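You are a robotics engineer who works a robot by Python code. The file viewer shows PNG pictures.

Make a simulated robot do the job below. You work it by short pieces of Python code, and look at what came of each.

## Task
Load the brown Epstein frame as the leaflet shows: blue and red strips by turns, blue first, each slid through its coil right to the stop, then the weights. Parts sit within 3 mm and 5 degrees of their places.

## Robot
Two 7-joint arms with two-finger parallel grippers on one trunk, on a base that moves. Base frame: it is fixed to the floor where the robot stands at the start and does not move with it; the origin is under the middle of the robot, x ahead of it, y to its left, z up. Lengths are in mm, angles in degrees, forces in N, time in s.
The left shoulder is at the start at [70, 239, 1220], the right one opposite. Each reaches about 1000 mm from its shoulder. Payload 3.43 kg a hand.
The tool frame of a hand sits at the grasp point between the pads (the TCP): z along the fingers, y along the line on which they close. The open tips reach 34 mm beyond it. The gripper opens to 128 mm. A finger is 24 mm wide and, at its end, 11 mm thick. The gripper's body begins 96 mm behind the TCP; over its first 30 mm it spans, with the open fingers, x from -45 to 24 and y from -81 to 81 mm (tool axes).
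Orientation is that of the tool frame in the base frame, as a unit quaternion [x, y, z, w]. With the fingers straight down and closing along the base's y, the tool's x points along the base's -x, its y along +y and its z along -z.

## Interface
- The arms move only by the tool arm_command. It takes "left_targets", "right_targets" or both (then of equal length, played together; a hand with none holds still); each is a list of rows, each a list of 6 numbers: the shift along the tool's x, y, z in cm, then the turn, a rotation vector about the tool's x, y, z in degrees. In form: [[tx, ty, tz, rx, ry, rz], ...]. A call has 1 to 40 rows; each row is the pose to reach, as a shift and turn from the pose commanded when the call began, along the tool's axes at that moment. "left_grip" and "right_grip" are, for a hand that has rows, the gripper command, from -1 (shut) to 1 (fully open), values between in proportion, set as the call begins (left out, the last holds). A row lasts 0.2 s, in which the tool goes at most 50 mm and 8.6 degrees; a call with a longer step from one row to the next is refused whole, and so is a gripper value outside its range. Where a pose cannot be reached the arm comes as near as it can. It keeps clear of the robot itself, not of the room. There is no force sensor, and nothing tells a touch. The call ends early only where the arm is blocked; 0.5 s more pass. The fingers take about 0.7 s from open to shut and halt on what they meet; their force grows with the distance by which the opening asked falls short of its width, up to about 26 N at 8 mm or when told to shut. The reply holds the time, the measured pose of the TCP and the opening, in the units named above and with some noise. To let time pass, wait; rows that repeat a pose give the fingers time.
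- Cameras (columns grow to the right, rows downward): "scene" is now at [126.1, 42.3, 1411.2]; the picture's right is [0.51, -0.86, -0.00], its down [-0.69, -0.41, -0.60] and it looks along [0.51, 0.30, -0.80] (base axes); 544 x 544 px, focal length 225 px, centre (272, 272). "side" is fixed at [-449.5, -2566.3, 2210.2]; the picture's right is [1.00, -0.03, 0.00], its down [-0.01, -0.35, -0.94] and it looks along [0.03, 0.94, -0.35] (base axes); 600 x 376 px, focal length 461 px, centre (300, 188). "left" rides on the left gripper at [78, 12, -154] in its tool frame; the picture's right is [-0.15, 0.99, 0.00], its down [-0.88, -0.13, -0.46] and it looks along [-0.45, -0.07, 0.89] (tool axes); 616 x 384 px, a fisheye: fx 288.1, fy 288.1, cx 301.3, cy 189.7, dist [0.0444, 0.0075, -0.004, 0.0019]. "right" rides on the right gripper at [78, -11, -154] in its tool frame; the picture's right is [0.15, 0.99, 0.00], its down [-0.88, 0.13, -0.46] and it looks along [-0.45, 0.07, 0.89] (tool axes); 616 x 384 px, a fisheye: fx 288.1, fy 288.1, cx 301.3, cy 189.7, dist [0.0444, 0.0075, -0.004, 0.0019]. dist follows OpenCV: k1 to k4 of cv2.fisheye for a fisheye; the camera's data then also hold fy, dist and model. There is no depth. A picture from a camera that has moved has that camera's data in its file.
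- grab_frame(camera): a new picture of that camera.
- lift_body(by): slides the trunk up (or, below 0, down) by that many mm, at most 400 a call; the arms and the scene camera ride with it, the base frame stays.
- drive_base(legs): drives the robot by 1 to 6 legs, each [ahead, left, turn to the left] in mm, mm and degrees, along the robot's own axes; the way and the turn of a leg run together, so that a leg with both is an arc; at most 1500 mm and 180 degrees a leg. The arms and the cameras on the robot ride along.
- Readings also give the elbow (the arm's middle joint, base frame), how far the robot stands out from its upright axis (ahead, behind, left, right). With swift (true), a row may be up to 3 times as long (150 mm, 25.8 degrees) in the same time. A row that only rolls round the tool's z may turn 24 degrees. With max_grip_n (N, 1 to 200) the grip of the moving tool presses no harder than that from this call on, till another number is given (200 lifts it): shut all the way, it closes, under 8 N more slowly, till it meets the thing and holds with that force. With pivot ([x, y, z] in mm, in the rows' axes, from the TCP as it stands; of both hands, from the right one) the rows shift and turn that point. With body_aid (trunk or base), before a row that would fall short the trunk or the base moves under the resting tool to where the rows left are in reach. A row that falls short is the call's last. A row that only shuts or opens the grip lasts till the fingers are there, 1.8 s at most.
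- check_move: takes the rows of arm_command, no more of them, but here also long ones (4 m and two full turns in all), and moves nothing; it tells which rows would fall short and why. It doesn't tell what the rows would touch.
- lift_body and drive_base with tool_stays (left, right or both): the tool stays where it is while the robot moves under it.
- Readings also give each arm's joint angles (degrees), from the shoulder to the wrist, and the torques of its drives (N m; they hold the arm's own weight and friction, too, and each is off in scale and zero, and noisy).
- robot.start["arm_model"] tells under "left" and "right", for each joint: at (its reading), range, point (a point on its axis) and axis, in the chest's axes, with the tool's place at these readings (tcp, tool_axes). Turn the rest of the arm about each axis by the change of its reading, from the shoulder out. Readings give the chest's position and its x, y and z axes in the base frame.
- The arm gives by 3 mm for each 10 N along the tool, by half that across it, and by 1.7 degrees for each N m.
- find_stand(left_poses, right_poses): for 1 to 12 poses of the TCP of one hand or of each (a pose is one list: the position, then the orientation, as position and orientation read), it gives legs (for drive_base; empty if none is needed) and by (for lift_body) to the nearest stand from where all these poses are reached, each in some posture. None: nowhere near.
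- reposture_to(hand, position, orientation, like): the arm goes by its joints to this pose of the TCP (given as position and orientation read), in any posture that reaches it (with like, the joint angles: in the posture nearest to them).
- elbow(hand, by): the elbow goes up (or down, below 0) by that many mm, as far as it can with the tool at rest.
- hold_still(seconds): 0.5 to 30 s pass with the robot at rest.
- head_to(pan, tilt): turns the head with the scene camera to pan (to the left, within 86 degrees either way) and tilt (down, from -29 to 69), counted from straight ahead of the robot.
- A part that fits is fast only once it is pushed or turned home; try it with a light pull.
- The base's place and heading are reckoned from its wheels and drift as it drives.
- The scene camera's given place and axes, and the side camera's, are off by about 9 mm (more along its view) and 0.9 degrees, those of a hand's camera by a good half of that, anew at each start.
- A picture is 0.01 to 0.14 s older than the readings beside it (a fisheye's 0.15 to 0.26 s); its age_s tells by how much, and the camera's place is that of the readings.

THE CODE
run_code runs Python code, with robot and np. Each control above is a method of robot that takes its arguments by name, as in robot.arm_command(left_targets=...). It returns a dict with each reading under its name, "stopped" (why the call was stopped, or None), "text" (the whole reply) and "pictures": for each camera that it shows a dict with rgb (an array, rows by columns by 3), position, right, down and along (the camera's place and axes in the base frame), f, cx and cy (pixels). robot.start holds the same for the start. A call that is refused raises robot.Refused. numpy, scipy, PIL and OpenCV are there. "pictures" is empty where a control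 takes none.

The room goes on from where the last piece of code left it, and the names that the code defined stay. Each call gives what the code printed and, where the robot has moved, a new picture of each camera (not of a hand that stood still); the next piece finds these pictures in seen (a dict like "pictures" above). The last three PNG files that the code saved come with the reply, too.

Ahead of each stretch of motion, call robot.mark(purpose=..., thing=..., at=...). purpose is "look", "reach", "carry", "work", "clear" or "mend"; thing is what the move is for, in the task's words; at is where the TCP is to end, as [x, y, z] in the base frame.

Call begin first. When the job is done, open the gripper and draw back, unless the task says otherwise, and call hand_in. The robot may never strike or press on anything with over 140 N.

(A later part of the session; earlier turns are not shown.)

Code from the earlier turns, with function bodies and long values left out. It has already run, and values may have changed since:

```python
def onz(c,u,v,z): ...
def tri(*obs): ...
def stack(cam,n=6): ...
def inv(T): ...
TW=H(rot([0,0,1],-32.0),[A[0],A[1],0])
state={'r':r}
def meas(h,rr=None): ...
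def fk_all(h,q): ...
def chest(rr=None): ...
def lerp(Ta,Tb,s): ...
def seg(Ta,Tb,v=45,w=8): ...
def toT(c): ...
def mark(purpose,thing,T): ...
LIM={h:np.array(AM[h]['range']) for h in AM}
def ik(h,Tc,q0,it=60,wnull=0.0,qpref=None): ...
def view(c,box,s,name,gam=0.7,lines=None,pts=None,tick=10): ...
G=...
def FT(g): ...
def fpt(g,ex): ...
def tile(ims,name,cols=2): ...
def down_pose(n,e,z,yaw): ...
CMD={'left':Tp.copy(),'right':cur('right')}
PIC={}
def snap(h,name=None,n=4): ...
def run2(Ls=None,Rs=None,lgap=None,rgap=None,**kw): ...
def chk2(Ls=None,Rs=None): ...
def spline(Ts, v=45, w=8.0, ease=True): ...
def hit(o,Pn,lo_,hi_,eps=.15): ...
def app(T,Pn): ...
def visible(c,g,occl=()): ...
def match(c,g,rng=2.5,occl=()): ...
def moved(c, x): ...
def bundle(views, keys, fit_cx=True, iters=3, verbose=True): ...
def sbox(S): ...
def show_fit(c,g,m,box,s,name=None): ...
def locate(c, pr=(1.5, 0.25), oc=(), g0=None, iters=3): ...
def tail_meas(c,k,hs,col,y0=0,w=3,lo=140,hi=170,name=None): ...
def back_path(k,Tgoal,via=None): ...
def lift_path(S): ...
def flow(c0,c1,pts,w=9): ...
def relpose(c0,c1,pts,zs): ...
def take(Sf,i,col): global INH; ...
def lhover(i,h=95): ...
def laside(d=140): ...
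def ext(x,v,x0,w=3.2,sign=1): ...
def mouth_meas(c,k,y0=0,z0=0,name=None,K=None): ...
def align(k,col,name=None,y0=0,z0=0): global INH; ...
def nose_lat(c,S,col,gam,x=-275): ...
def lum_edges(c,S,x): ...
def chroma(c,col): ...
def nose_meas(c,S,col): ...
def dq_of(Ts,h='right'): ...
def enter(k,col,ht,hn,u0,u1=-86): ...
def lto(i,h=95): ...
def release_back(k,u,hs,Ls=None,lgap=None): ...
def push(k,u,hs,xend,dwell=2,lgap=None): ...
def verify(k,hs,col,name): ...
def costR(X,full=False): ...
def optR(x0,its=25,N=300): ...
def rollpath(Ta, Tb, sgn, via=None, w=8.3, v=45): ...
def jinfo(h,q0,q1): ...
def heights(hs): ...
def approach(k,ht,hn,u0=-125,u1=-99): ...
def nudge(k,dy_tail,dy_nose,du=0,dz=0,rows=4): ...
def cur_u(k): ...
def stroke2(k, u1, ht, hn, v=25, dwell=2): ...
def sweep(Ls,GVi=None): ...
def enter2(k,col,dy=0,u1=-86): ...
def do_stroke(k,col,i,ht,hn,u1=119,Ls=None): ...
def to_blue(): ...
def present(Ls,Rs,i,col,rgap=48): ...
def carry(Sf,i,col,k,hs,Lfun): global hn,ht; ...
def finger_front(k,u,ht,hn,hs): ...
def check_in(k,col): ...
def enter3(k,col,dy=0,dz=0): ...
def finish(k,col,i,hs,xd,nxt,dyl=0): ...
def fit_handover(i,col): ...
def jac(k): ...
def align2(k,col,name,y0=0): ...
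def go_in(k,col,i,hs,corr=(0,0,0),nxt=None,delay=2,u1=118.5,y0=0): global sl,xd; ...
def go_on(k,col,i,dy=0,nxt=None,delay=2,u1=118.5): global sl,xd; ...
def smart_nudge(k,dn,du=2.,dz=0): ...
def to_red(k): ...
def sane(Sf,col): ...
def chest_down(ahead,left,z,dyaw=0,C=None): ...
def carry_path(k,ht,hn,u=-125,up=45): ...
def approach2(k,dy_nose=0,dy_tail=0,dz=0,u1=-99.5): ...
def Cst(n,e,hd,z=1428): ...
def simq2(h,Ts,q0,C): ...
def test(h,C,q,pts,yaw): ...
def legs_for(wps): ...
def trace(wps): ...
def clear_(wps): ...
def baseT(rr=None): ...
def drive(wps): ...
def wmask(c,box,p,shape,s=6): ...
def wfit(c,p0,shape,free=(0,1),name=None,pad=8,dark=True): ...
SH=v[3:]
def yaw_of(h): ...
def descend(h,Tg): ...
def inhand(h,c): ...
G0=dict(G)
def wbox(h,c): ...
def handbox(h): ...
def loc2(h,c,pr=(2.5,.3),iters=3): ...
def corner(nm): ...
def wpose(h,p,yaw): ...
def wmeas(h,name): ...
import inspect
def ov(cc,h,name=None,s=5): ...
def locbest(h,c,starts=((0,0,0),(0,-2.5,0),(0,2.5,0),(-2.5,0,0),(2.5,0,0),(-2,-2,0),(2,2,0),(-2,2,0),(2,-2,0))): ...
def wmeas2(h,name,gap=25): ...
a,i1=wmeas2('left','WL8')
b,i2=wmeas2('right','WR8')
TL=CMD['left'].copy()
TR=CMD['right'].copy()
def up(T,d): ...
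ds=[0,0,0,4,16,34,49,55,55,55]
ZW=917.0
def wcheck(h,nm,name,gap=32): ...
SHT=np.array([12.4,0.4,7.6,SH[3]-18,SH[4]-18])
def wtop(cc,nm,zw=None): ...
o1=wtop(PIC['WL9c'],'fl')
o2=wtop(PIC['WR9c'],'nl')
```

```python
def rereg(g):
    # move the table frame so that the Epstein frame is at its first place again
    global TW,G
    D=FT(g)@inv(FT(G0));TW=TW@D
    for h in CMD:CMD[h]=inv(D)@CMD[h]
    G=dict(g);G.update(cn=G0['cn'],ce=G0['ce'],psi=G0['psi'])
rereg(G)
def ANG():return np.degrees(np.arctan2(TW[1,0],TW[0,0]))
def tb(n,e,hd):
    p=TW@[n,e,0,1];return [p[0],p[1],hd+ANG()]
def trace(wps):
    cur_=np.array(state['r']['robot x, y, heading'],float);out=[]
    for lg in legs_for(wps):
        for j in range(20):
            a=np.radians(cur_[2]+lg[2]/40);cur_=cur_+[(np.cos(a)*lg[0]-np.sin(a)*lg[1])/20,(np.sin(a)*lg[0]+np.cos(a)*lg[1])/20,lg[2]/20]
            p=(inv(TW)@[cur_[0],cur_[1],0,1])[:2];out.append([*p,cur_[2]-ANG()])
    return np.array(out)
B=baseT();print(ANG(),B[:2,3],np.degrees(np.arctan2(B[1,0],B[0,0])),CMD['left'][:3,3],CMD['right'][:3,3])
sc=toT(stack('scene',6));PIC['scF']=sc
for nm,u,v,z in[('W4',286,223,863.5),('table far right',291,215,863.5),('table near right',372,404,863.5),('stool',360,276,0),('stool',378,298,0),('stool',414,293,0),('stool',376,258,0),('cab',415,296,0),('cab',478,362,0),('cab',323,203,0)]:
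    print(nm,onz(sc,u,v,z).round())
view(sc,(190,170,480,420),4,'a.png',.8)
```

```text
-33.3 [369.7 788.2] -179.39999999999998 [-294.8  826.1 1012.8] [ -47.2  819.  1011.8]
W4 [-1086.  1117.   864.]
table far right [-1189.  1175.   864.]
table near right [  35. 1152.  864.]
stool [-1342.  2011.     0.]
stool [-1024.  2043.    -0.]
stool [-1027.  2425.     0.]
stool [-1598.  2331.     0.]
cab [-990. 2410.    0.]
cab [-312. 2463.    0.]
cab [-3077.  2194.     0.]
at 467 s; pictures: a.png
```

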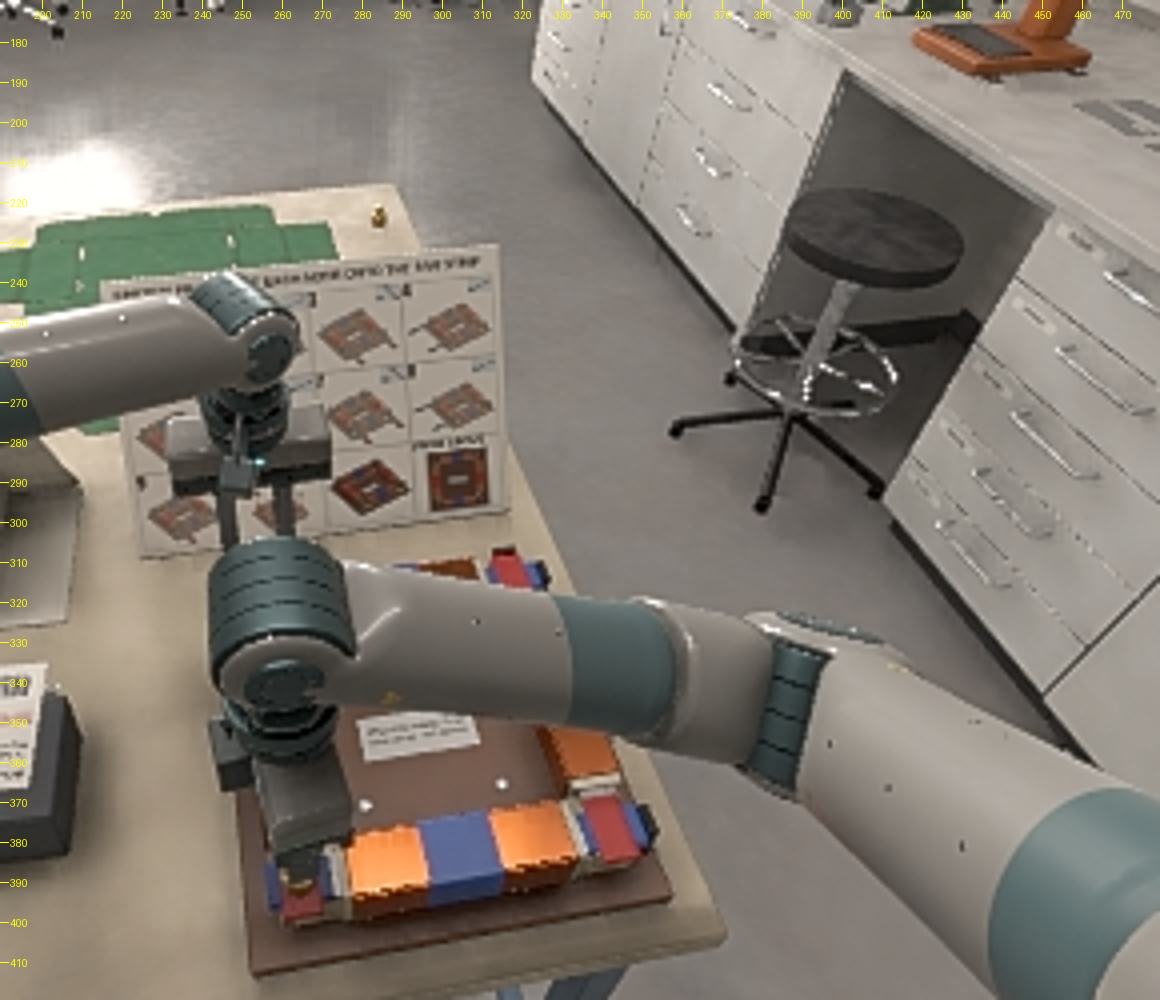

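```python
print(onz(sc,317,298,863.5).round(),onz(sc,314,230.5,1100).round())
wps=[(465,1150,180.5),(15,1605,270),(-880,1610,270)]
tr_=trace(wps)
s0=dict(robot.start['pictures']['side']);TWs=TW.copy()
s0=toT(s0)
L=[]
for p in tr_[::6]:
    a=np.linspace(0,2*np.pi,17);Q=np.c_[p[0]+325*np.cos(a),p[1]+325*np.sin(a),np.zeros(17)];L+=[(Q[i],Q[i+1]) for i in range(16)]
view(s0,(380,130,600,376),5,'a.png',.8,lines=L,tick=20)
sn=toT(stack('side',4));view(sn,(380,130,600,376),5,'b.png',.8,lines=L,tick=20)
CL=chest_down(410,130,1025);CR=chest_down(400,-140,1025,112)
mL=CMD['left'].copy();mL[:3,3]=[-235,700,1025]
mR=lerp(CMD['right'],CR,.75)
Ls=spline([CMD['left'],mL,CL]);Rs=spline([CMD['right'],CR])
print(CL[:3,3],CR[:3,3],len(Ls),len(Rs));print(chk2(Ls,Rs))
rr=state['r']
for h,Ts in(('left',Ls),('right',Rs)):print(simq2(h,Ts,rr[h+'_joint angles'],chest()))
```

```text
[-411. 1117.  864.] [-601. 1131. 1100.]
[ -41.3  655.9 1025. ] [ -35.  926. 1025.] 9 4
every row is in reach
(array([  76.,   35., -105.,  129.,   67.,  -80.,   97.]), 15, np.float64(0.0), array([ -48.,  326., 1333.]), 1333)
(array([  45.,   35.,  -68.,  131., -122.,  107.,  151.]), 3, np.float64(0.0), array([  25., 1248., 1177.]), 1143)
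at 467 s; pictures: scene, side, a.png, b.png
```

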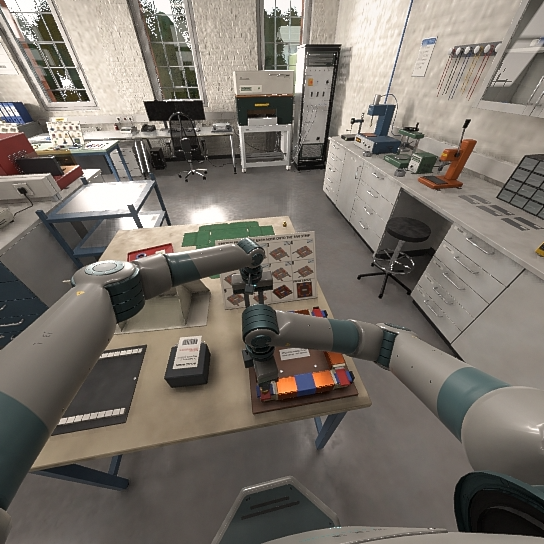

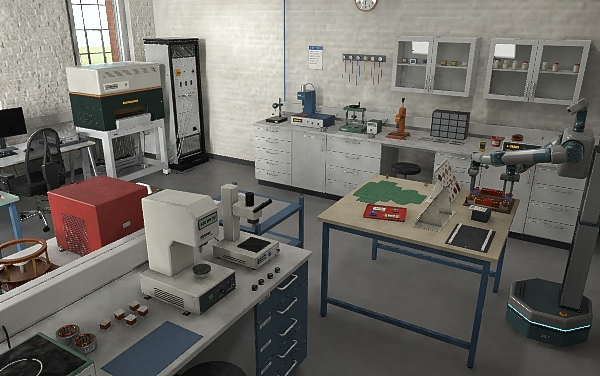

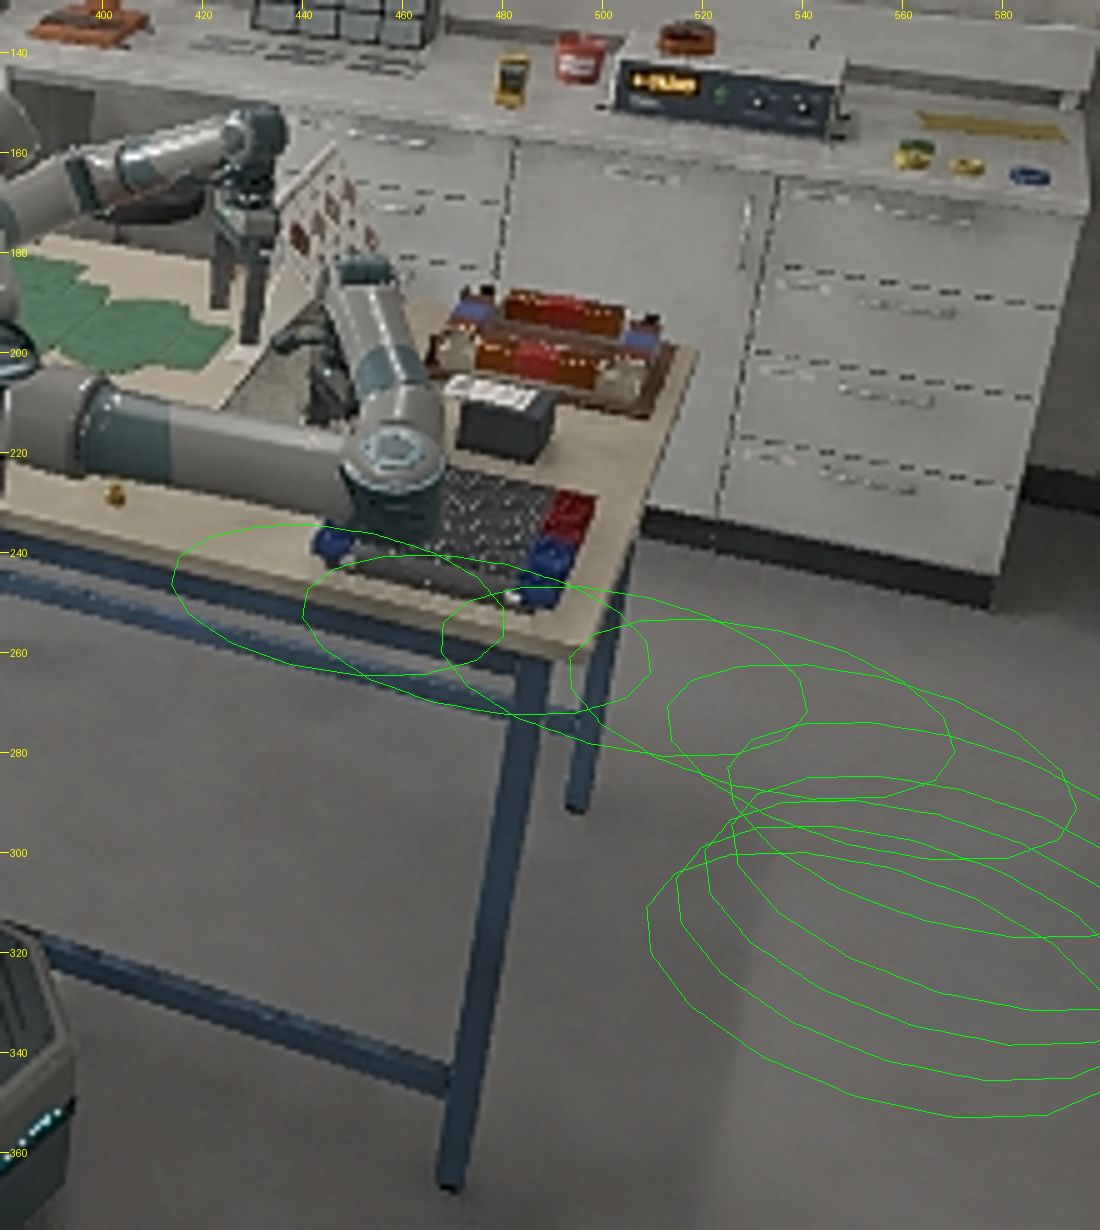

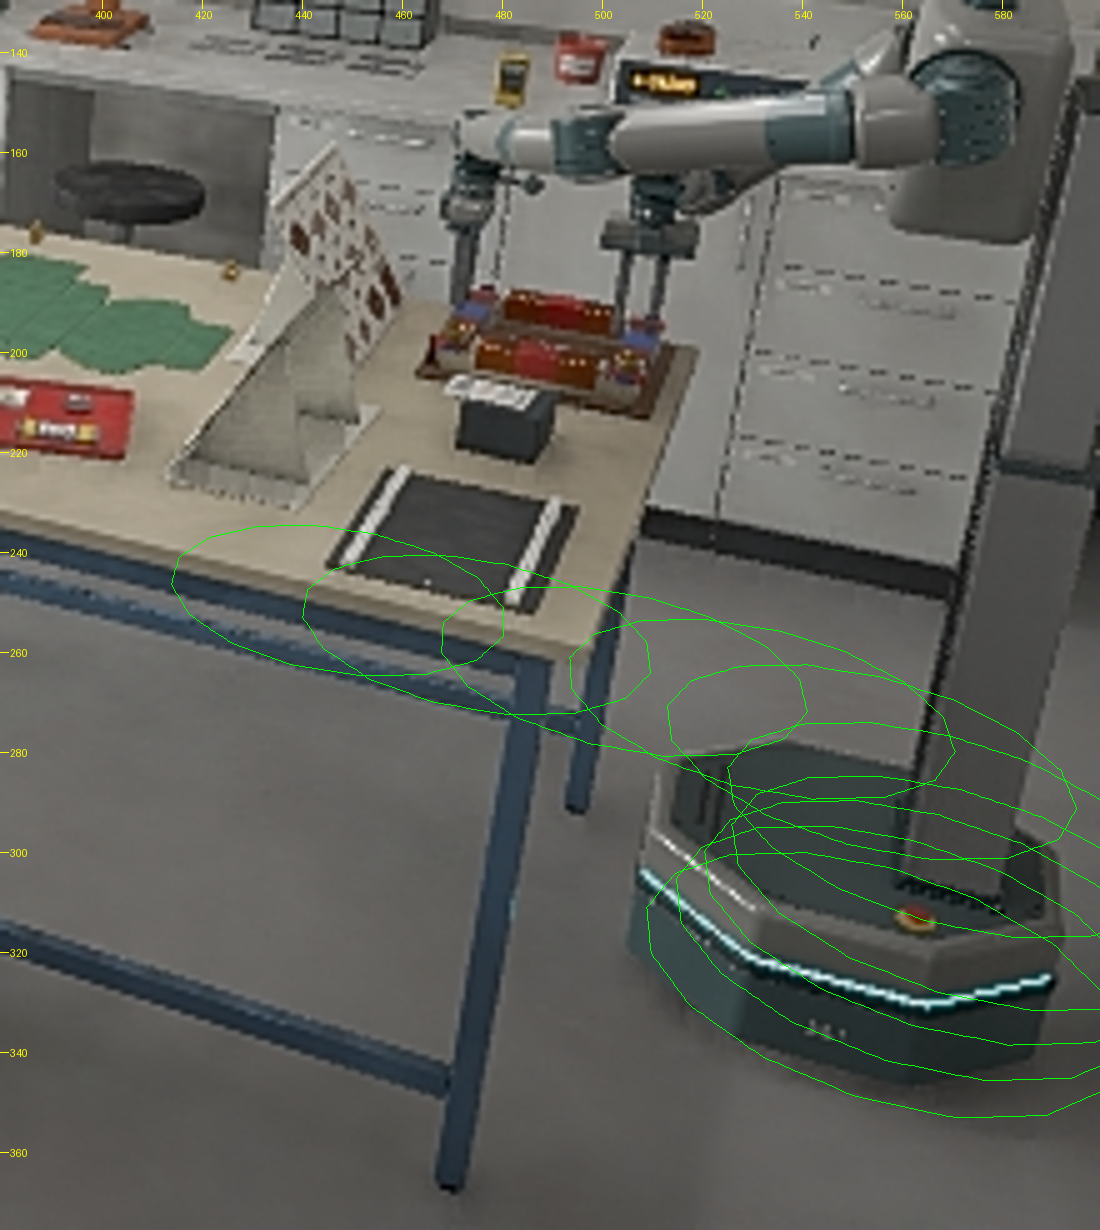

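```python
CL=chest_down(395,130,1025);CR=chest_down(390,-140,1025,112)
Ls=spline([CMD['left'],mL,CL]);Rs=spline([CMD['right'],CR],v=25,w=4)
t=chk2(Ls,Rs);print(t);assert 'short' not in t
mark('clear','hands away from the frame',CL)
state['bad']=False
run2(Ls,Rs,lgap=46,rgap=46)
assert not state['bad']
wps=[(465,1150,180.5),(15,1615,270)]
clear_(wps)
mark('reach','the last two weights',[-720,1075,950])
drive(wps)
```

```text
every row is in reach
left t=469.5 stopped None at [ -27.1  652.5 1025.4] err [-0.8 -3.6  0.4] [0.18, -0.38, 0.17] read-cam [ 0.3  0.3 -0.3] gap 45.8 q [76, 36, -105, 132, 66, -80, 100]
right t=469.5 stopped None at [ -23.9  924.8 1025.4] err [ 1.1 -1.3  0.4] [-0.08, -0.32, 0.09] read-cam [0.6 0.8 1.3] gap 45.9 q [48, 36, -72, 133, -121, 106, 155]
table clearance 359.0 407.0
[[ 393.  879.  181.   -3.  745.   -0. 1015.]
 [ 417.  969.  181.   21.  836.   24. 1106.]
 [ 441. 1060.  181.   45.  926.   48. 1196.]
 [ 465. 1150.  181.   69. 1017.   72. 1287.]
 [ 432. 1325.  203.  117. 1052.   17. 1302.]
 [ 336. 1475.  225.  148. 1102.  -40. 1295.]
 [ 189. 1577.  248.  158. 1160.  -90. 1268.]
 [  15. 1615.  270.  145. 1218. -125. 1223.]]
left t=475.8 stopped None at [ 145.5 1205.  1026.2] err [ 8.3 -3.5  1.2] [0.31, 0.2, 0.17] read-cam [-1.   1.3 -0.1] gap 45.8 q [76, 36, -105, 132, 66, -80, 100]
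right t=475.8 stopped None at [-126.7 1223.7 1026.1] err [5.8 0.8 1.1] [0.34, -0.05, 0.15] read-cam [-0.6 -1.   0.6] gap 45.9 q [48, 36, -72, 133, -121, 106, 155]
None [  24.6 1610.3] -92.2 clock: 475.8
left_position: [1618.3, 766.9, 1026.1]
left_orientation: [0.887, 0.461, 0.002, -0.002]
left_finger_gap: 45.8
left_joint angles: [76.0, 35.7, -105.2, 131.6, 65.8, -80.5, 99.6]
left_joint t
at 476 s; pictures: scene, right, left, side
```

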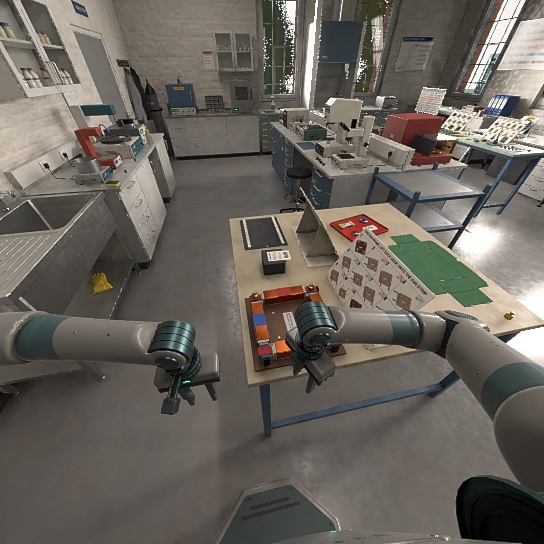

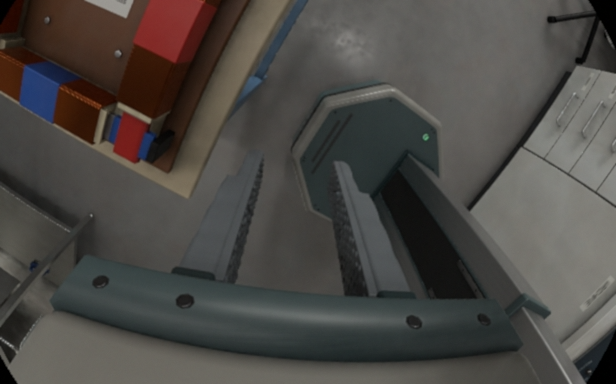

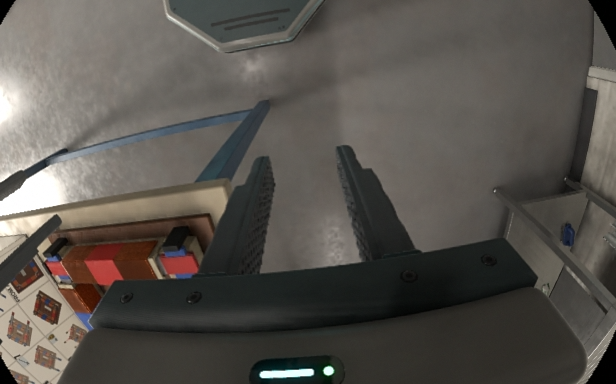

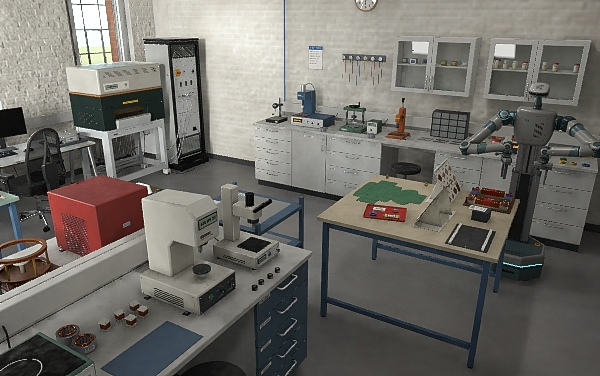

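```python
cR=snap('right','D1R');cL=snap('left','D1L');sc=toT(stack('scene',6));PIC['scD1']=sc
print('corner',onz(cR,190,196,863.5).round(),onz(cL,229,181,863.5).round(),onz(sc,248,386,863.5).round())
print('screws',onz(cR,47,20,876).round(),onz(cR,118,54,876).round(), fpt(G,(60,-60,876)).round(),fpt(G,(60,60,876)).round())
print('stool',onz(cR,552,19,30).round(),onz(cR,583,58,30).round())
print('edge',onz(cR,295,0,863.5).round(),onz(sc,543,326,863.5).round(),onz(sc,420,350,863.5).round())
print('W4',onz(sc,508,317,870).round())
view(sc,(230,210,544,400),4,'a.png',.8)
print(robot.start['pictures'].keys(),state['r']['stands out'],(inv(TW)@np.r_[state['r']['right_elbow'],1]).round(),(inv(TW)@np.r_[state['r']['left_elbow'],1]).round())
```

```text
corner [  13. 1145.  864.] [  33. 1152.  864.] [  19. 1159.  864.]
screws [-124.  885.  876.] [-120. 1005.  876.] [-111.  884.  876.] [-109. 1004.  876.]
stool [-1021.  2070.    30.] [-1033.  2374.    30.]
edge [-249. 1157.  864.] [-1181.  1179.   864.] [-621. 1166.  864.]
W4 [-1076.  1116.   870.]
dict_keys(['scene', 'right', 'left', 'side']) [507.0, 299.0, 540.0, 543.0] [-455. 1281. 1191.    1.] [ 474. 1173. 1331.    1.]
at 476 s; pictures: a.png
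```

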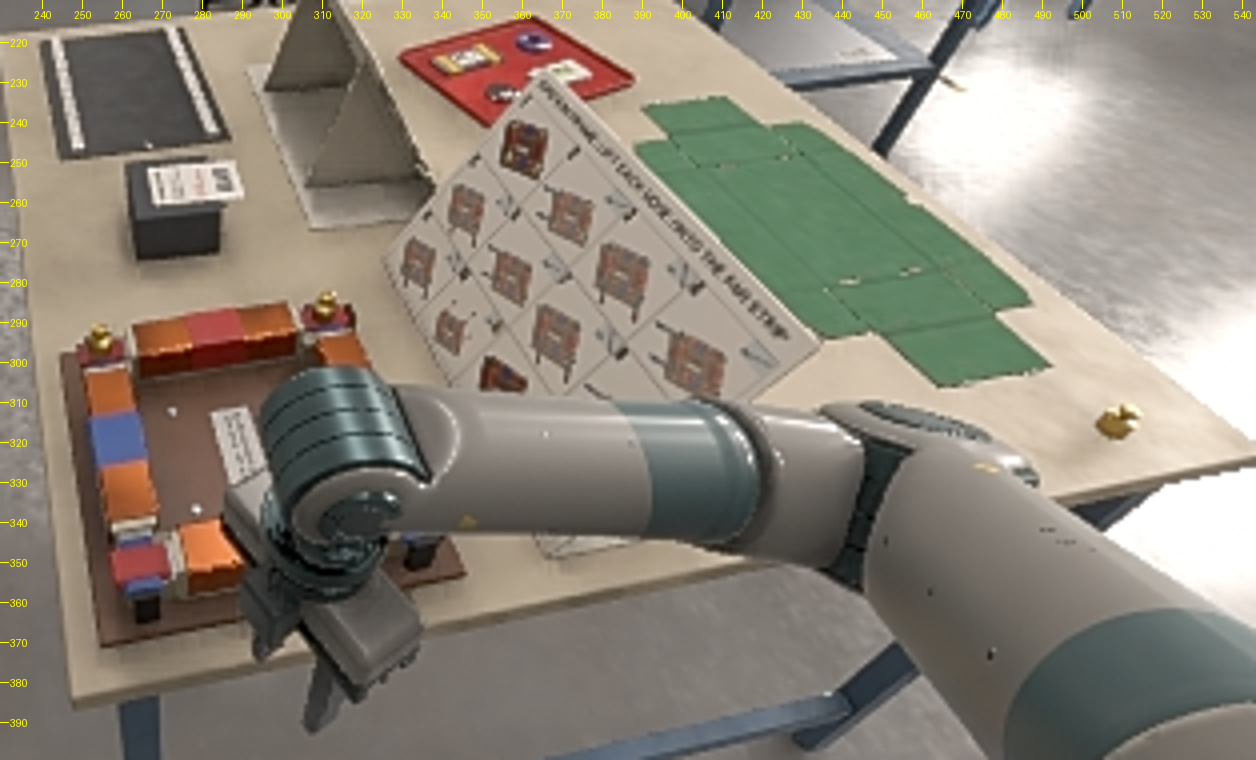

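```python
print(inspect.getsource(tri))
print(tri([(PIC['scF'],314,230.5),(PIC['scD1'],435.5,296.5)]) )
print(tri([(PIC['scF'],286,223),(PIC['scD1'],508,315)]) )
print(tri([(PIC['scF'],317,298),(PIC['scD1'],367,349)]) )
for h in('left','right'):
    T=CMD[h];Q=np.array([[x,y,z,1] for x,y,z in[(-45,-81,-96),(-45,81,-96),(24,81,-96),(24,-81,-96),(0,-45,0),(0,45,0),(100,0,-154)]]);print((Q@T.T)[:,:3].round())
```

```text
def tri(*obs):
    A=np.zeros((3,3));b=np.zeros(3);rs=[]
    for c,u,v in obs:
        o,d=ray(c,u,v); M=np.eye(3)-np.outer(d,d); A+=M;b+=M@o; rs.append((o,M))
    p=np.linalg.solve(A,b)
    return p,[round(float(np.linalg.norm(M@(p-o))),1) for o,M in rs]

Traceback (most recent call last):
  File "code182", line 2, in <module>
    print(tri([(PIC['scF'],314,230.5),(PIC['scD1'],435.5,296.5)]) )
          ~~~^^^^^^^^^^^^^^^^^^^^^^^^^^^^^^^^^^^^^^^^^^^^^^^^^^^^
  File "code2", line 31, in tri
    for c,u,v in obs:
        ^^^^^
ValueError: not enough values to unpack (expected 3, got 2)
at 476 s; pictures: none, as the robot has not moved
```

```python
print(tri((PIC['scF'],314,230.5),(PIC['scD1'],435.5,296.5)))
print(tri((PIC['scF'],286,223),(PIC['scD1'],508,315)))
print(tri((PIC['scF'],317,298),(PIC['scD1'],367,349)))
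for h in('left','right'):
    T=CMD[h];Q=np.array([[x,y,z,1] for x,y,z in[(-45,-81,-96),(-45,81,-96),(24,81,-96),(24,-81,-96),(0,-45,0),(0,45,0),(100,0,-154)]]);print((Q@T.T)[:,:3].round())
```

```text
(array([-579.4, 1121.5, 1117.4]), [2.9, 2.9])
(array([-1071.6,  1112.5,   875.9]), [3.6, 3.6])
(array([-428. , 1121. ,  853.9]), [7.5, 7.5])
[[  55. 1166. 1121.]
 [ 217. 1161. 1121.]
 [ 219. 1230. 1121.]
 [  57. 1235. 1121.]
 [  92. 1210. 1025.]
 [ 182. 1207. 1025.]
 [ 141. 1308. 1179.]]
[[ -63. 1162. 1121.]
 [-118. 1314. 1121.]
 [-183. 1291. 1121.]
 [-127. 1139. 1121.]
 [-117. 1181. 1025.]
 [-148. 1265. 1025.]
 [-226. 1189. 1179.]]
at 476 s; pictures: none, as the robot has not moved
```

```python
wps=[(-330,1668,270),(-855,1640,270)]
clear_(wps)
mark('reach','the last two weights',[-720,1075,950])
drive(wps)
sc=toT(stack('scene',6));PIC['scD2']=sc
view(sc,(120,200,450,420),4,'a.png',.8)
```

```text
table clearance 464.0 490.0
[[  -64.  1626.   -92.    48.  1227.  -222.  1239.]
 [ -152.  1641.   -91.   -37.  1242.  -307.  1253.]
 [ -241.  1655.   -91.  -122.  1258.  -392.  1265.]
 [ -330.  1668.   -90.  -207.  1272.  -477.  1277.]
 [ -461.  1661.   -90.  -338.  1265.  -608.  1270.]
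 [ -593.  1654.   -90.  -470.  1258.  -740.  1263.]
 [ -724.  1647.   -90.  -601.  1251.  -871.  1256.]
 [ -855.  1640.   -90.  -732.  1244. -1002.  1249.]]
left t=480.9 stopped None at [-717.5 1238.2 1026.7] err [ 5.9 -6.3  1.7] [0.32, 0.32, -0.12] read-cam [-0.4  0.4 -0.4] gap 45.8 q [76, 36, -105, 132, 66, -80, 100]
right t=480.9 stopped None at [-989.3 1248.5 1026.6] err [ 4.1 -1.1  1.6] [0.3, 0.01, -0.26] read-cam [-0.3  0.4  0.9] gap 45.9 q [48, 36, -72, 133, -121, 106, 155]
None [-849.9 1642.2] -90.2 clock: 480.9
left_position: [915.3, 1267.4, 1026.3]
left_orientation: [0.881, 0.473, 0.001, -0.004]
left_finger_gap: 45.8
left_joint angles: [76.0, 35.7, -105.2, 131.6, 65.8, -80.5, 99.6]
left_joint t
at 481 s; pictures: scene, right, left, side, a.png
```

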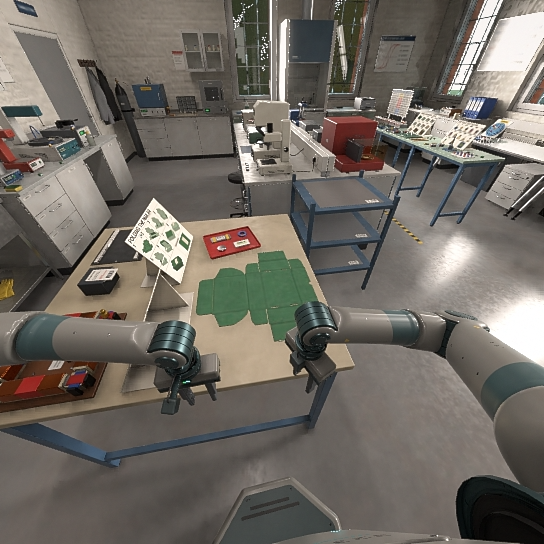

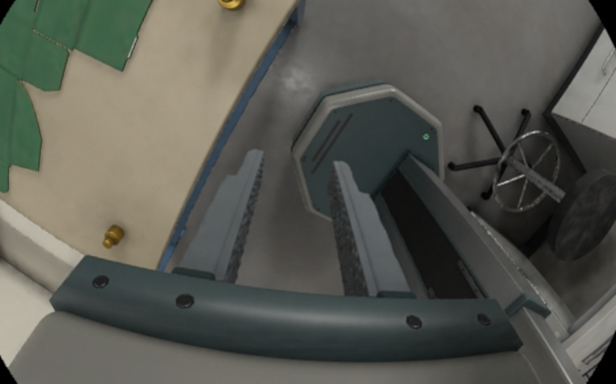

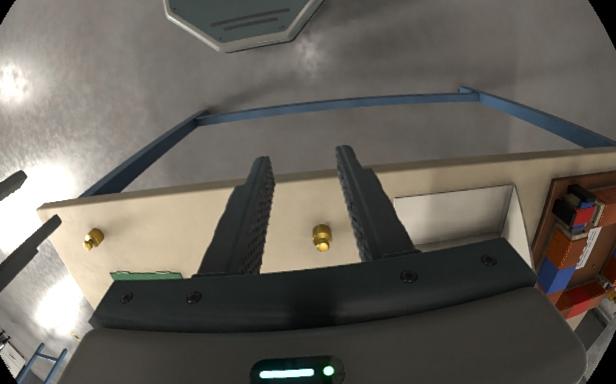

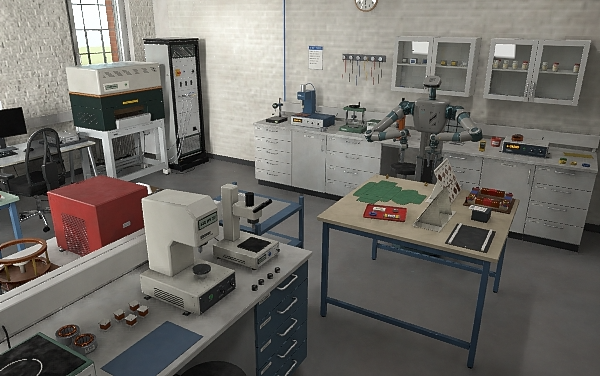

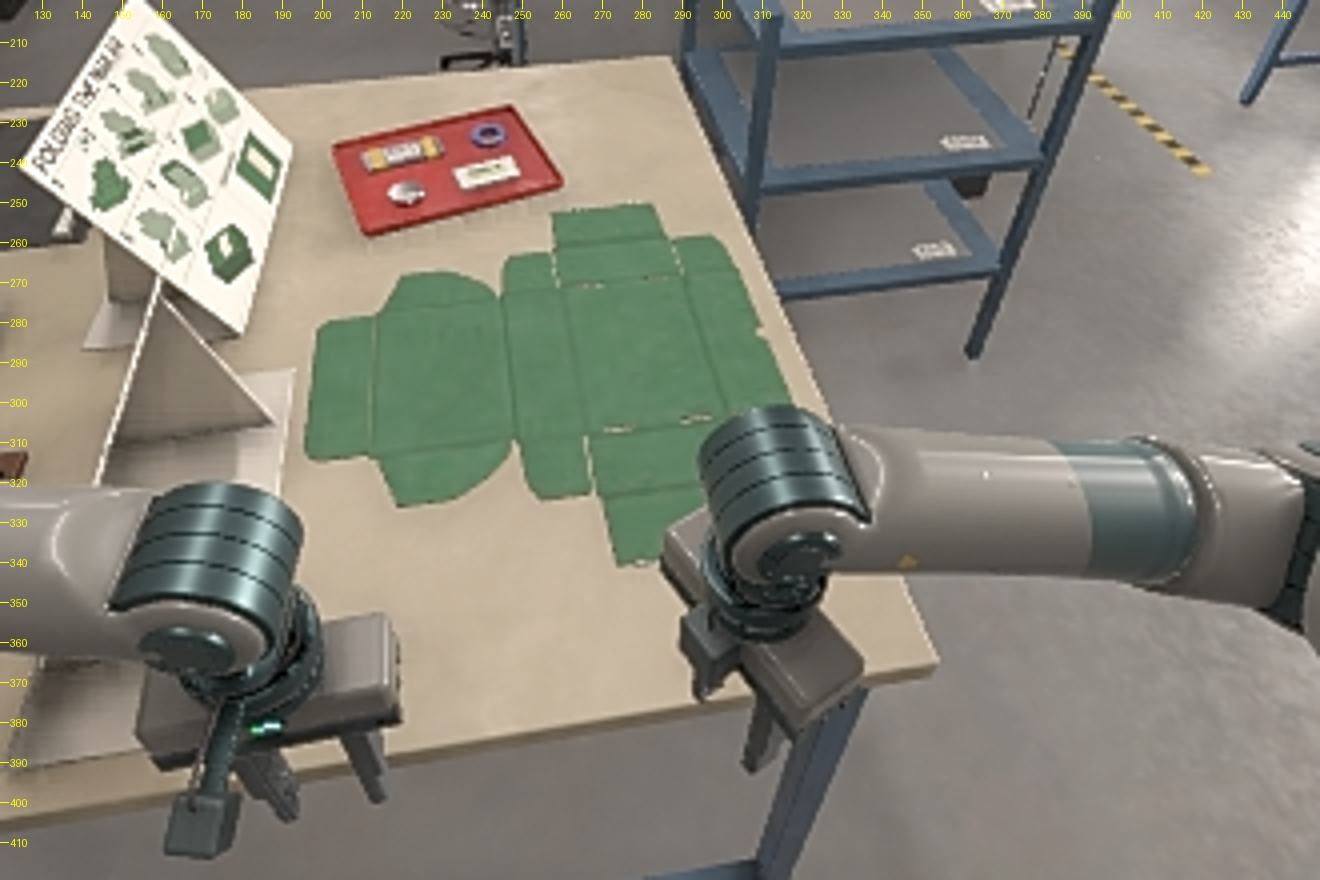

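```python
for h in CMD:CMD[h]=CMD[h]  
cR=snap('right','D2R',6);cL=snap('left','D2L',6)
print(onz(cL,322,236,876).round(),onz(cR,114,236,876).round(),tri((cL,322,236),(cR,114,236)))
print(onz(cL,94,238,876).round(),onz(cR,231,0,876).round(),tri((cL,94,238),(cR,231,0)))
print('stand',onz(cL,393,198,865).round(),onz(cL,515,184,865).round(),onz(cL,405,245,865).round())
p3=onz(cL,322,236,876);p3[2]=863.5
v3,o3=wfit(cL,p3,SH);tile(o3,'a.png')
print('W4 tri scene',tri((PIC['scF'],286,223),(PIC['scD1'],508,315)))
view(cR,(200,0,270,40),10,'b.png',.8,tick=5)
sc=PIC['scD2'];print('leaflet top far',tri((sc,159,270),(PIC['scD1'],366,229),(PIC['scF'],215,240)))
print(cL['Tread'][:3,3],cL['T'][:3,3],cR['Tread'][:3,3],cR['T'][:3,3])
```

```text
[-720. 1094.  876.] [-724. 1092.  876.] (array([-720.2, 1091. ,  872.1]), [0.2, 0.2])
[-1076.  1129.   876.] [-1076.  1126.   876.] (array([-1076.1,  1127.1,   876. ]), [1.4, 1.4])
stand [-622. 1131.  865.] [-428. 1124.  865.] [-602. 1049.  865.]
weight [-720.7, 1092.4, 863.5, 12.4, 18.2, 7.6, 26.0, 32.1] rms 0.066
W4 tri scene (array([-1071.6,  1112.5,   875.9]), [3.6, 3.6])
leaflet top far (array([-567.3,  730. , 1095.2]), [60.0, 26.7, 35.7])
[-717.9 1238.6 1026.3] [-723.4 1244.6 1025. ] [-989.6 1248.9 1027.5] [-993.4 1249.6 1025. ]
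at 481 s; pictures: a.png, b.png
```

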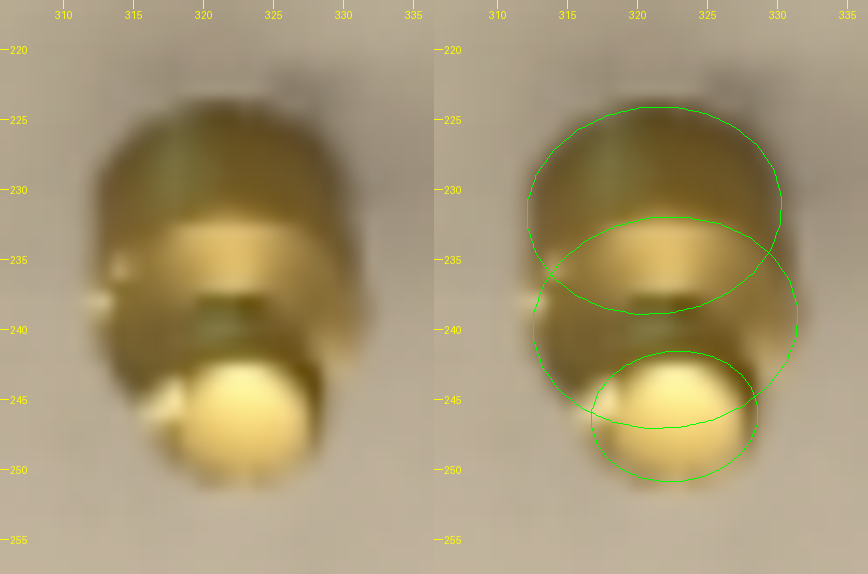

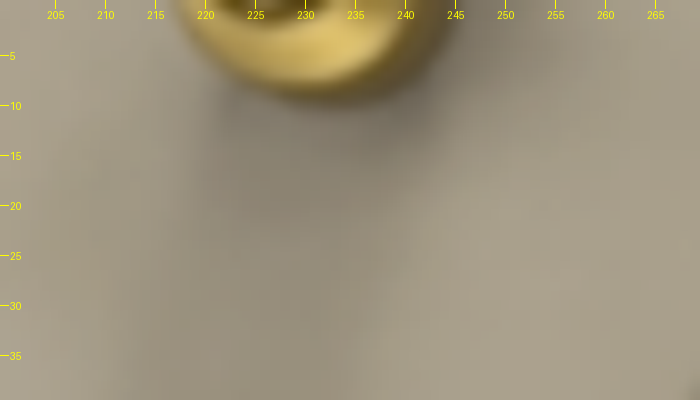

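```python
print(tri((sc,159,270),(PIC['scD1'],366,229)))
def segd(a,b,c,d):
    s=np.linspace(0,1,41)[:,None];p=a+(b-a)*s;q=c+(d-c)*s;return np.linalg.norm(p[:,None]-q[None],axis=2).min()
def armclear(h,Ts,C=None,q=None,e0=np.array([-579,1125,1117.]),e1_=np.array([-579,730,1117.])):
    C=chest() if C is None else C;q=np.array(state['r'][h+'_joint angles'] if q is None else q,float);Tp_=C@fk_all(h,q)[0];m=[1e9,1e9,1e9]
    for T in Ts:
        for Ti in seg(Tp_,T,20,4):
            q,e,pts=ik(h,inv(C)@Ti,q);Pw=[C[:3,:3]@p+C[:3,3] for p in pts]
            m=np.minimum(m,[segd(Pw[1],Pw[3],e0,e1_),segd(Pw[3],Pw[5],e0,e1_),segd(Pw[5],Ti[:3,3],e0,e1_)])
        Tp_=T
    print(h,'axis distance upper/fore/hand',np.round(m),'q',q.round(),'elbow',Pw[3].round(),'wrist',Pw[5].round(),'err',np.round(e,1));return q
YL=90.;YR=90+112.
W3=np.array([-720.7,1092.4,863.5]);W4=np.array([-1077,1127,863.5])
armclear('left',[down_pose(W3[0],W3[1],990,YL),down_pose(W3[0],W3[1],903.5,YL)])
armclear('right',[down_pose(W4[0],W4[1],990,YR),down_pose(W4[0],W4[1],903.5,YR)])
print((inv(TW)@np.r_[state['r']['left_elbow'],1]).round(),yaw_of('left'),yaw_of('right'))
```

```text
(array([-558.6,  767.6, 1103.1]), [40.5, 40.5])
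left axis distance upper/fore/hand [233.  84. 141.] q [  69.   28. -106.   95.   68.  -67.   74.] elbow [-436. 1204. 1283.] wrist [-721. 1092. 1140.] err [0. 0.]
right axis distance upper/fore/hand [727. 459. 436.] q [  45.   41.  -72.  103. -125.   84.  126.] elbow [-1346.  1325.  1191.] wrist [-1077.  1127.  1140.] err [0. 0.]
[-389. 1217. 1330.    1.] 89.98755123208723 -158.0124487679128
at 481 s; pictures: none, as the robot has not moved
```

```python
def raise_elbow(h,q,by,C=None):
    q=np.array(q,float);T,pts,axs=fk_all(h,q);z0=pts[3][2]
    for k in range(200):
        T_,pts,axs=fk_all(h,q)
        if pts[3][2]-z0>=by:break
        J=np.vstack([np.cross(axs,T_[:3,3]-pts).T/300.,axs.T]);nv=np.linalg.svd(J)[2][-1]
        if fk_all(h,q+nv*.5)[1][3][2]<pts[3][2]:nv=-nv
        q=ik(h,T,q+nv*1.0)[0]
    return q
print(LIM['left'].T)
for by in(0,50,100,140):
    q=raise_elbow('left',state['r']['left_joint angles'],by);print(by,q.round())
    armclear('left',[down_pose(W3[0],W3[1],990,YL),down_pose(W3[0],W3[1],903.5,YL)],q=q)
print(onz(cR,451,166,25).round(),onz(cR,478,108,25).round())
```

```text
[[ -66.  -23. -147.    2. -164. -115. -172.]
 [ 170.  147.  147.  144.  164.  115.  172.]]
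0 [  76.   36. -105.  132.   66.  -80.  100.]
left axis distance upper/fore/hand [233.  84. 141.] q [  69.   28. -106.   95.   68.  -67.   74.] elbow [-436. 1204. 1283.] wrist [-721. 1092. 1140.] err [0. 0.]
50 [  85.   33. -117.  132.   67.  -71.  104.]
left axis distance upper/fore/hand [249.  98. 141.] q [  77.   26. -118.   95.   73.  -59.   77.] elbow [-451. 1184. 1322.] wrist [-721. 1092. 1140.] err [0. 0.]
100 [  94.   28. -127.  132.   67.  -62.  108.]
left axis distance upper/fore/hand [268. 112. 141.] q [  83.   22. -129.   95.   78.  -50.   80.] elbow [-476. 1166. 1361.] wrist [-721. 1092. 1140.] err [0. 0.]
140 [ 100.   24. -135.  132.   67.  -54.  112.]
left axis distance upper/fore/hand [285. 122. 141.] q [  88.   18. -137.   95.   82.  -43.   82.] elbow [-503. 1155. 1390.] wrist [-721. 1092. 1140.] err [0. 0.]
[-1023.  2062.    25.] [-1312.  1991.    25.]
at 481 s; pictures: none, as the robot has not moved
```

```python
HL=down_pose(W3[0],W3[1],950,YL);HR=down_pose(W4[0],W4[1],950,YR)
mark('reach','the last two weights',HL)
rr=robot.elbow(hand='left',by=110);state['r']=rr;print(rr['left_joint angles'],(inv(TW)@np.r_[rr['left_elbow'],1]).round(),rr['stopped'],meas('left')[:3,3])
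mL=down_pose(W3[0],W3[1]+45,990,YL);mR=down_pose(W4[0]+25,W4[1]+35,985,YR)
Ls=spline([CMD['left'],mL,HL]);Rs=spline([CMD['right'],mR,HR])
Ls+=[HL]*3;Rs+=[HR]*3
t=chk2(Ls,Rs);print(t);assert 'short' not in t
run2(Ls,Rs)
print((inv(TW)@np.r_[state['r']['left_elbow'],1]).round())
cL=snap('left','PL1',6);cR=snap('right','PR1',6)
v3,o3=wfit(cL,W3,SH);v4,o4=wfit(cR,W4,SH);tile(o3+o4,'a.png',4)
armclear('left',[down_pose(W3[0],W3[1],903.5,YL)])
```

```text
[93.4, 28.2, -127.2, 131.6, 67.0, -61.8, 108.3] [-434. 1177. 1435.    1.] None [-720.7 1239.5 1025.1]
every row is in reach
left t=484.6 stopped None at [-715.6 1085.8  951.4] err [ 5.1 -6.6  1.4] [0.31, 0.23, -0.25] read-cam [-0.   1.3 -0.9] gap 45.8 q [86, 26, -124, 100, 79, -56, 79]
!!! clock: 484.6
left_position: [834.0, 1139.5, 950.5]
left_orientation: [0.881, 0.473, 0.003, -0.003]
left_finger_gap: 45.8
left_joint angles: [85.7, 25.8, -123.5, 99.8, 78.8, -56.0, 78.7]
left_joint torques: [24.26, 2.19, 14.02, -0.48, 0.03, 0.77, 0.09]
left_elbow: [1101.2, 1064.2, 1380.2]
right_position: [554.7, 1369.9, 950.8]
right_orientation: [0.102, 0.995, 0.002, 0.002]
right_finger_gap: 45.9
r
right t=484.6 stopped None at [-1074.8  1126.3   949.5] err [ 2.2 -0.7 -0.5] [0.25, -0.13, -0.26] read-cam [-0.8  0.1  1.3] gap 45.9 q [47, 42, -70, 109, -122, 90, 129]
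[-451. 1171. 1380.    1.]
weight [-720.3, 1091.3, 863.5, 12.4, 18.2, 7.6, 26.0, 32.1] rms 0.048
weight [-1078.9, 1123.9, 863.5, 12.4, 18.2, 7.6, 26.0, 32.1] rms 0.042
left axis distance upper/fore/hand [261. 107. 139.] q [  81.   24. -125.   95.   76.  -53.   79.] elbow [-467. 1173. 1348.] wrist [-721. 1092. 1140.] err [0. 0.]
at 485 s; pictures: scene, right, left, side
```

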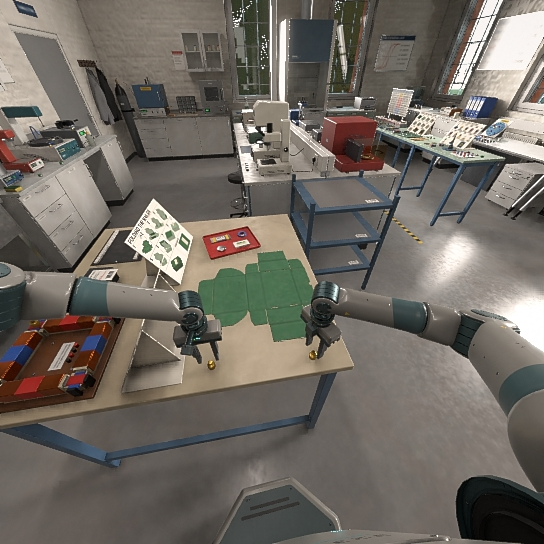

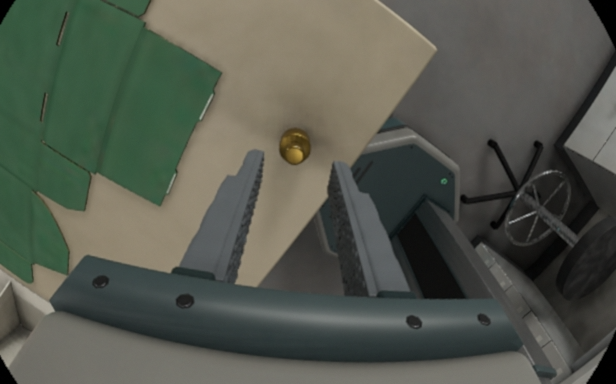

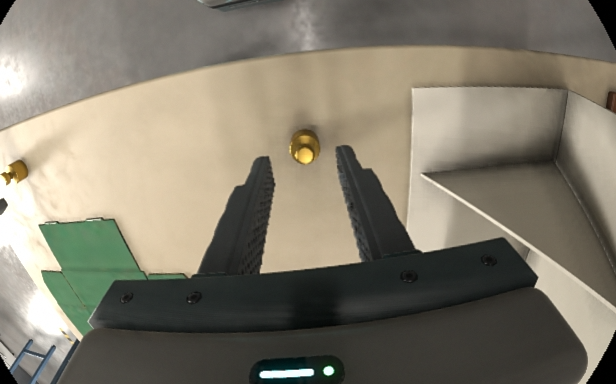

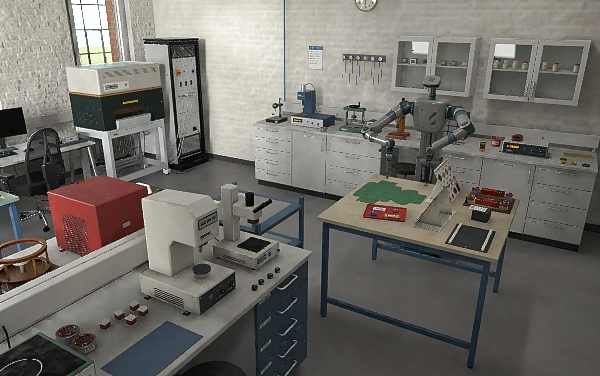

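```python
GL=down_pose(v3[0],v3[1],903.5,YL);GR=down_pose(v4[0],v4[1],903.5,YR)
mark('reach','the last two weights',GL)
run2(descend('left',GL),descend('right',GR))
run2([GL]*3,[GR]*3,lgap=0,rgap=0)
cL=snap('left','PL2',6);cR=snap('right','PR2',6)
u3,o3=wfit(cL,np.r_[v3[:3]],SH);u4,o4=wfit(cR,np.r_[v4[:3]],SH);tile(o3+o4,'a.png',4)
for h,c,u in(('left',cL,u3),('right',cR,u4)):print(h,(inv(c['T'])@np.r_[u[:3],1])[:3],c['Tread'][:3,3])
```

```text
left t=485.9 stopped None at [-715.3 1085.   903. ] err [ 5.  -6.3 -0.5] [0.37, 0.23, -0.15] read-cam [-1.   1.4  0.3] gap 45.8 q [81, 24, -125, 95, 76, -53, 78]
!!! clock: 485.9
left_position: [833.1, 1139.3, 903.3]
left_orientation: [0.881, 0.473, 0.003, -0.003]
left_finger_gap: 45.8
left_joint angles: [81.4, 24.0, -124.8, 94.9, 76.5, -52.9, 78.0]
left_joint torques: [23.9, 1.91, 13.85, -1.07, -0.02, 0.69, 0.13]
left_elbow: [1090.1, 1074.1, 1350.8]
right_position: [552.0, 1367.7, 904.4]
right_orientation: [0.102, 0.995, 0.003, 0.002]
right_finger_gap: 45.9
r
right t=485.9 stopped None at [-1076.2  1123.5   904.5] err [ 2.6 -0.4  1. ] [0.25, -0.11, -0.39] read-cam [-0.4 -0.5 -0.1] gap 45.9 q [45, 41, -71, 104, -125, 85, 126]
left t=486.8 stopped None at [-714.6 1086.9  903.7] err [ 5.7 -4.5  0.2] [0.45, 0.11, -0.15] read-cam [-2.  -0.7 -0.3] gap 25.2 q [81, 24, -125, 95, 77, -53, 78]
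!!! clock: 486.8
left_position: [832.7, 1139.3, 903.4]
left_orientation: [0.881, 0.473, 0.003, -0.003]
left_finger_gap: 25.2
left_joint angles: [81.4, 24.0, -124.8, 94.8, 76.7, -52.9, 77.9]
left_joint torques: [25.12, 1.64, 13.85, 0.04, -0.1, 0.81, 0.2]
left_elbow: [1091.6, 1074.0, 1350.2]
right_position: [551.7, 1367.7, 904.4]
right_orientation: [0.102, 0.995, 0.003, 0.002]
right_finger_gap: 24.7
rig
right t=486.8 stopped None at [-1076.5  1123.3   904.5] err [ 2.3 -0.6  1. ] [0.3, -0.16, -0.39] read-cam [-0.4 -0.5 -0.1] gap 24.7 q [45, 41, -71, 103, -125, 85, 126]
weight [-720.4, 1090.7, 863.5, 12.4, 18.2, 7.6, 26.0, 32.1] rms 0.085
weight [-1079.9, 1123.4, 863.5, 12.4, 18.2, 7.6, 26.0, 32.1] rms 0.177
left [-0.6 -0.2 40. ] [-716.6 1086.2  903.4]
right [ 1.2 -0.1 40. ] [-1076.9  1122.8   904.4]
at 487 s; pictures: scene, right, left, side, a.png
```

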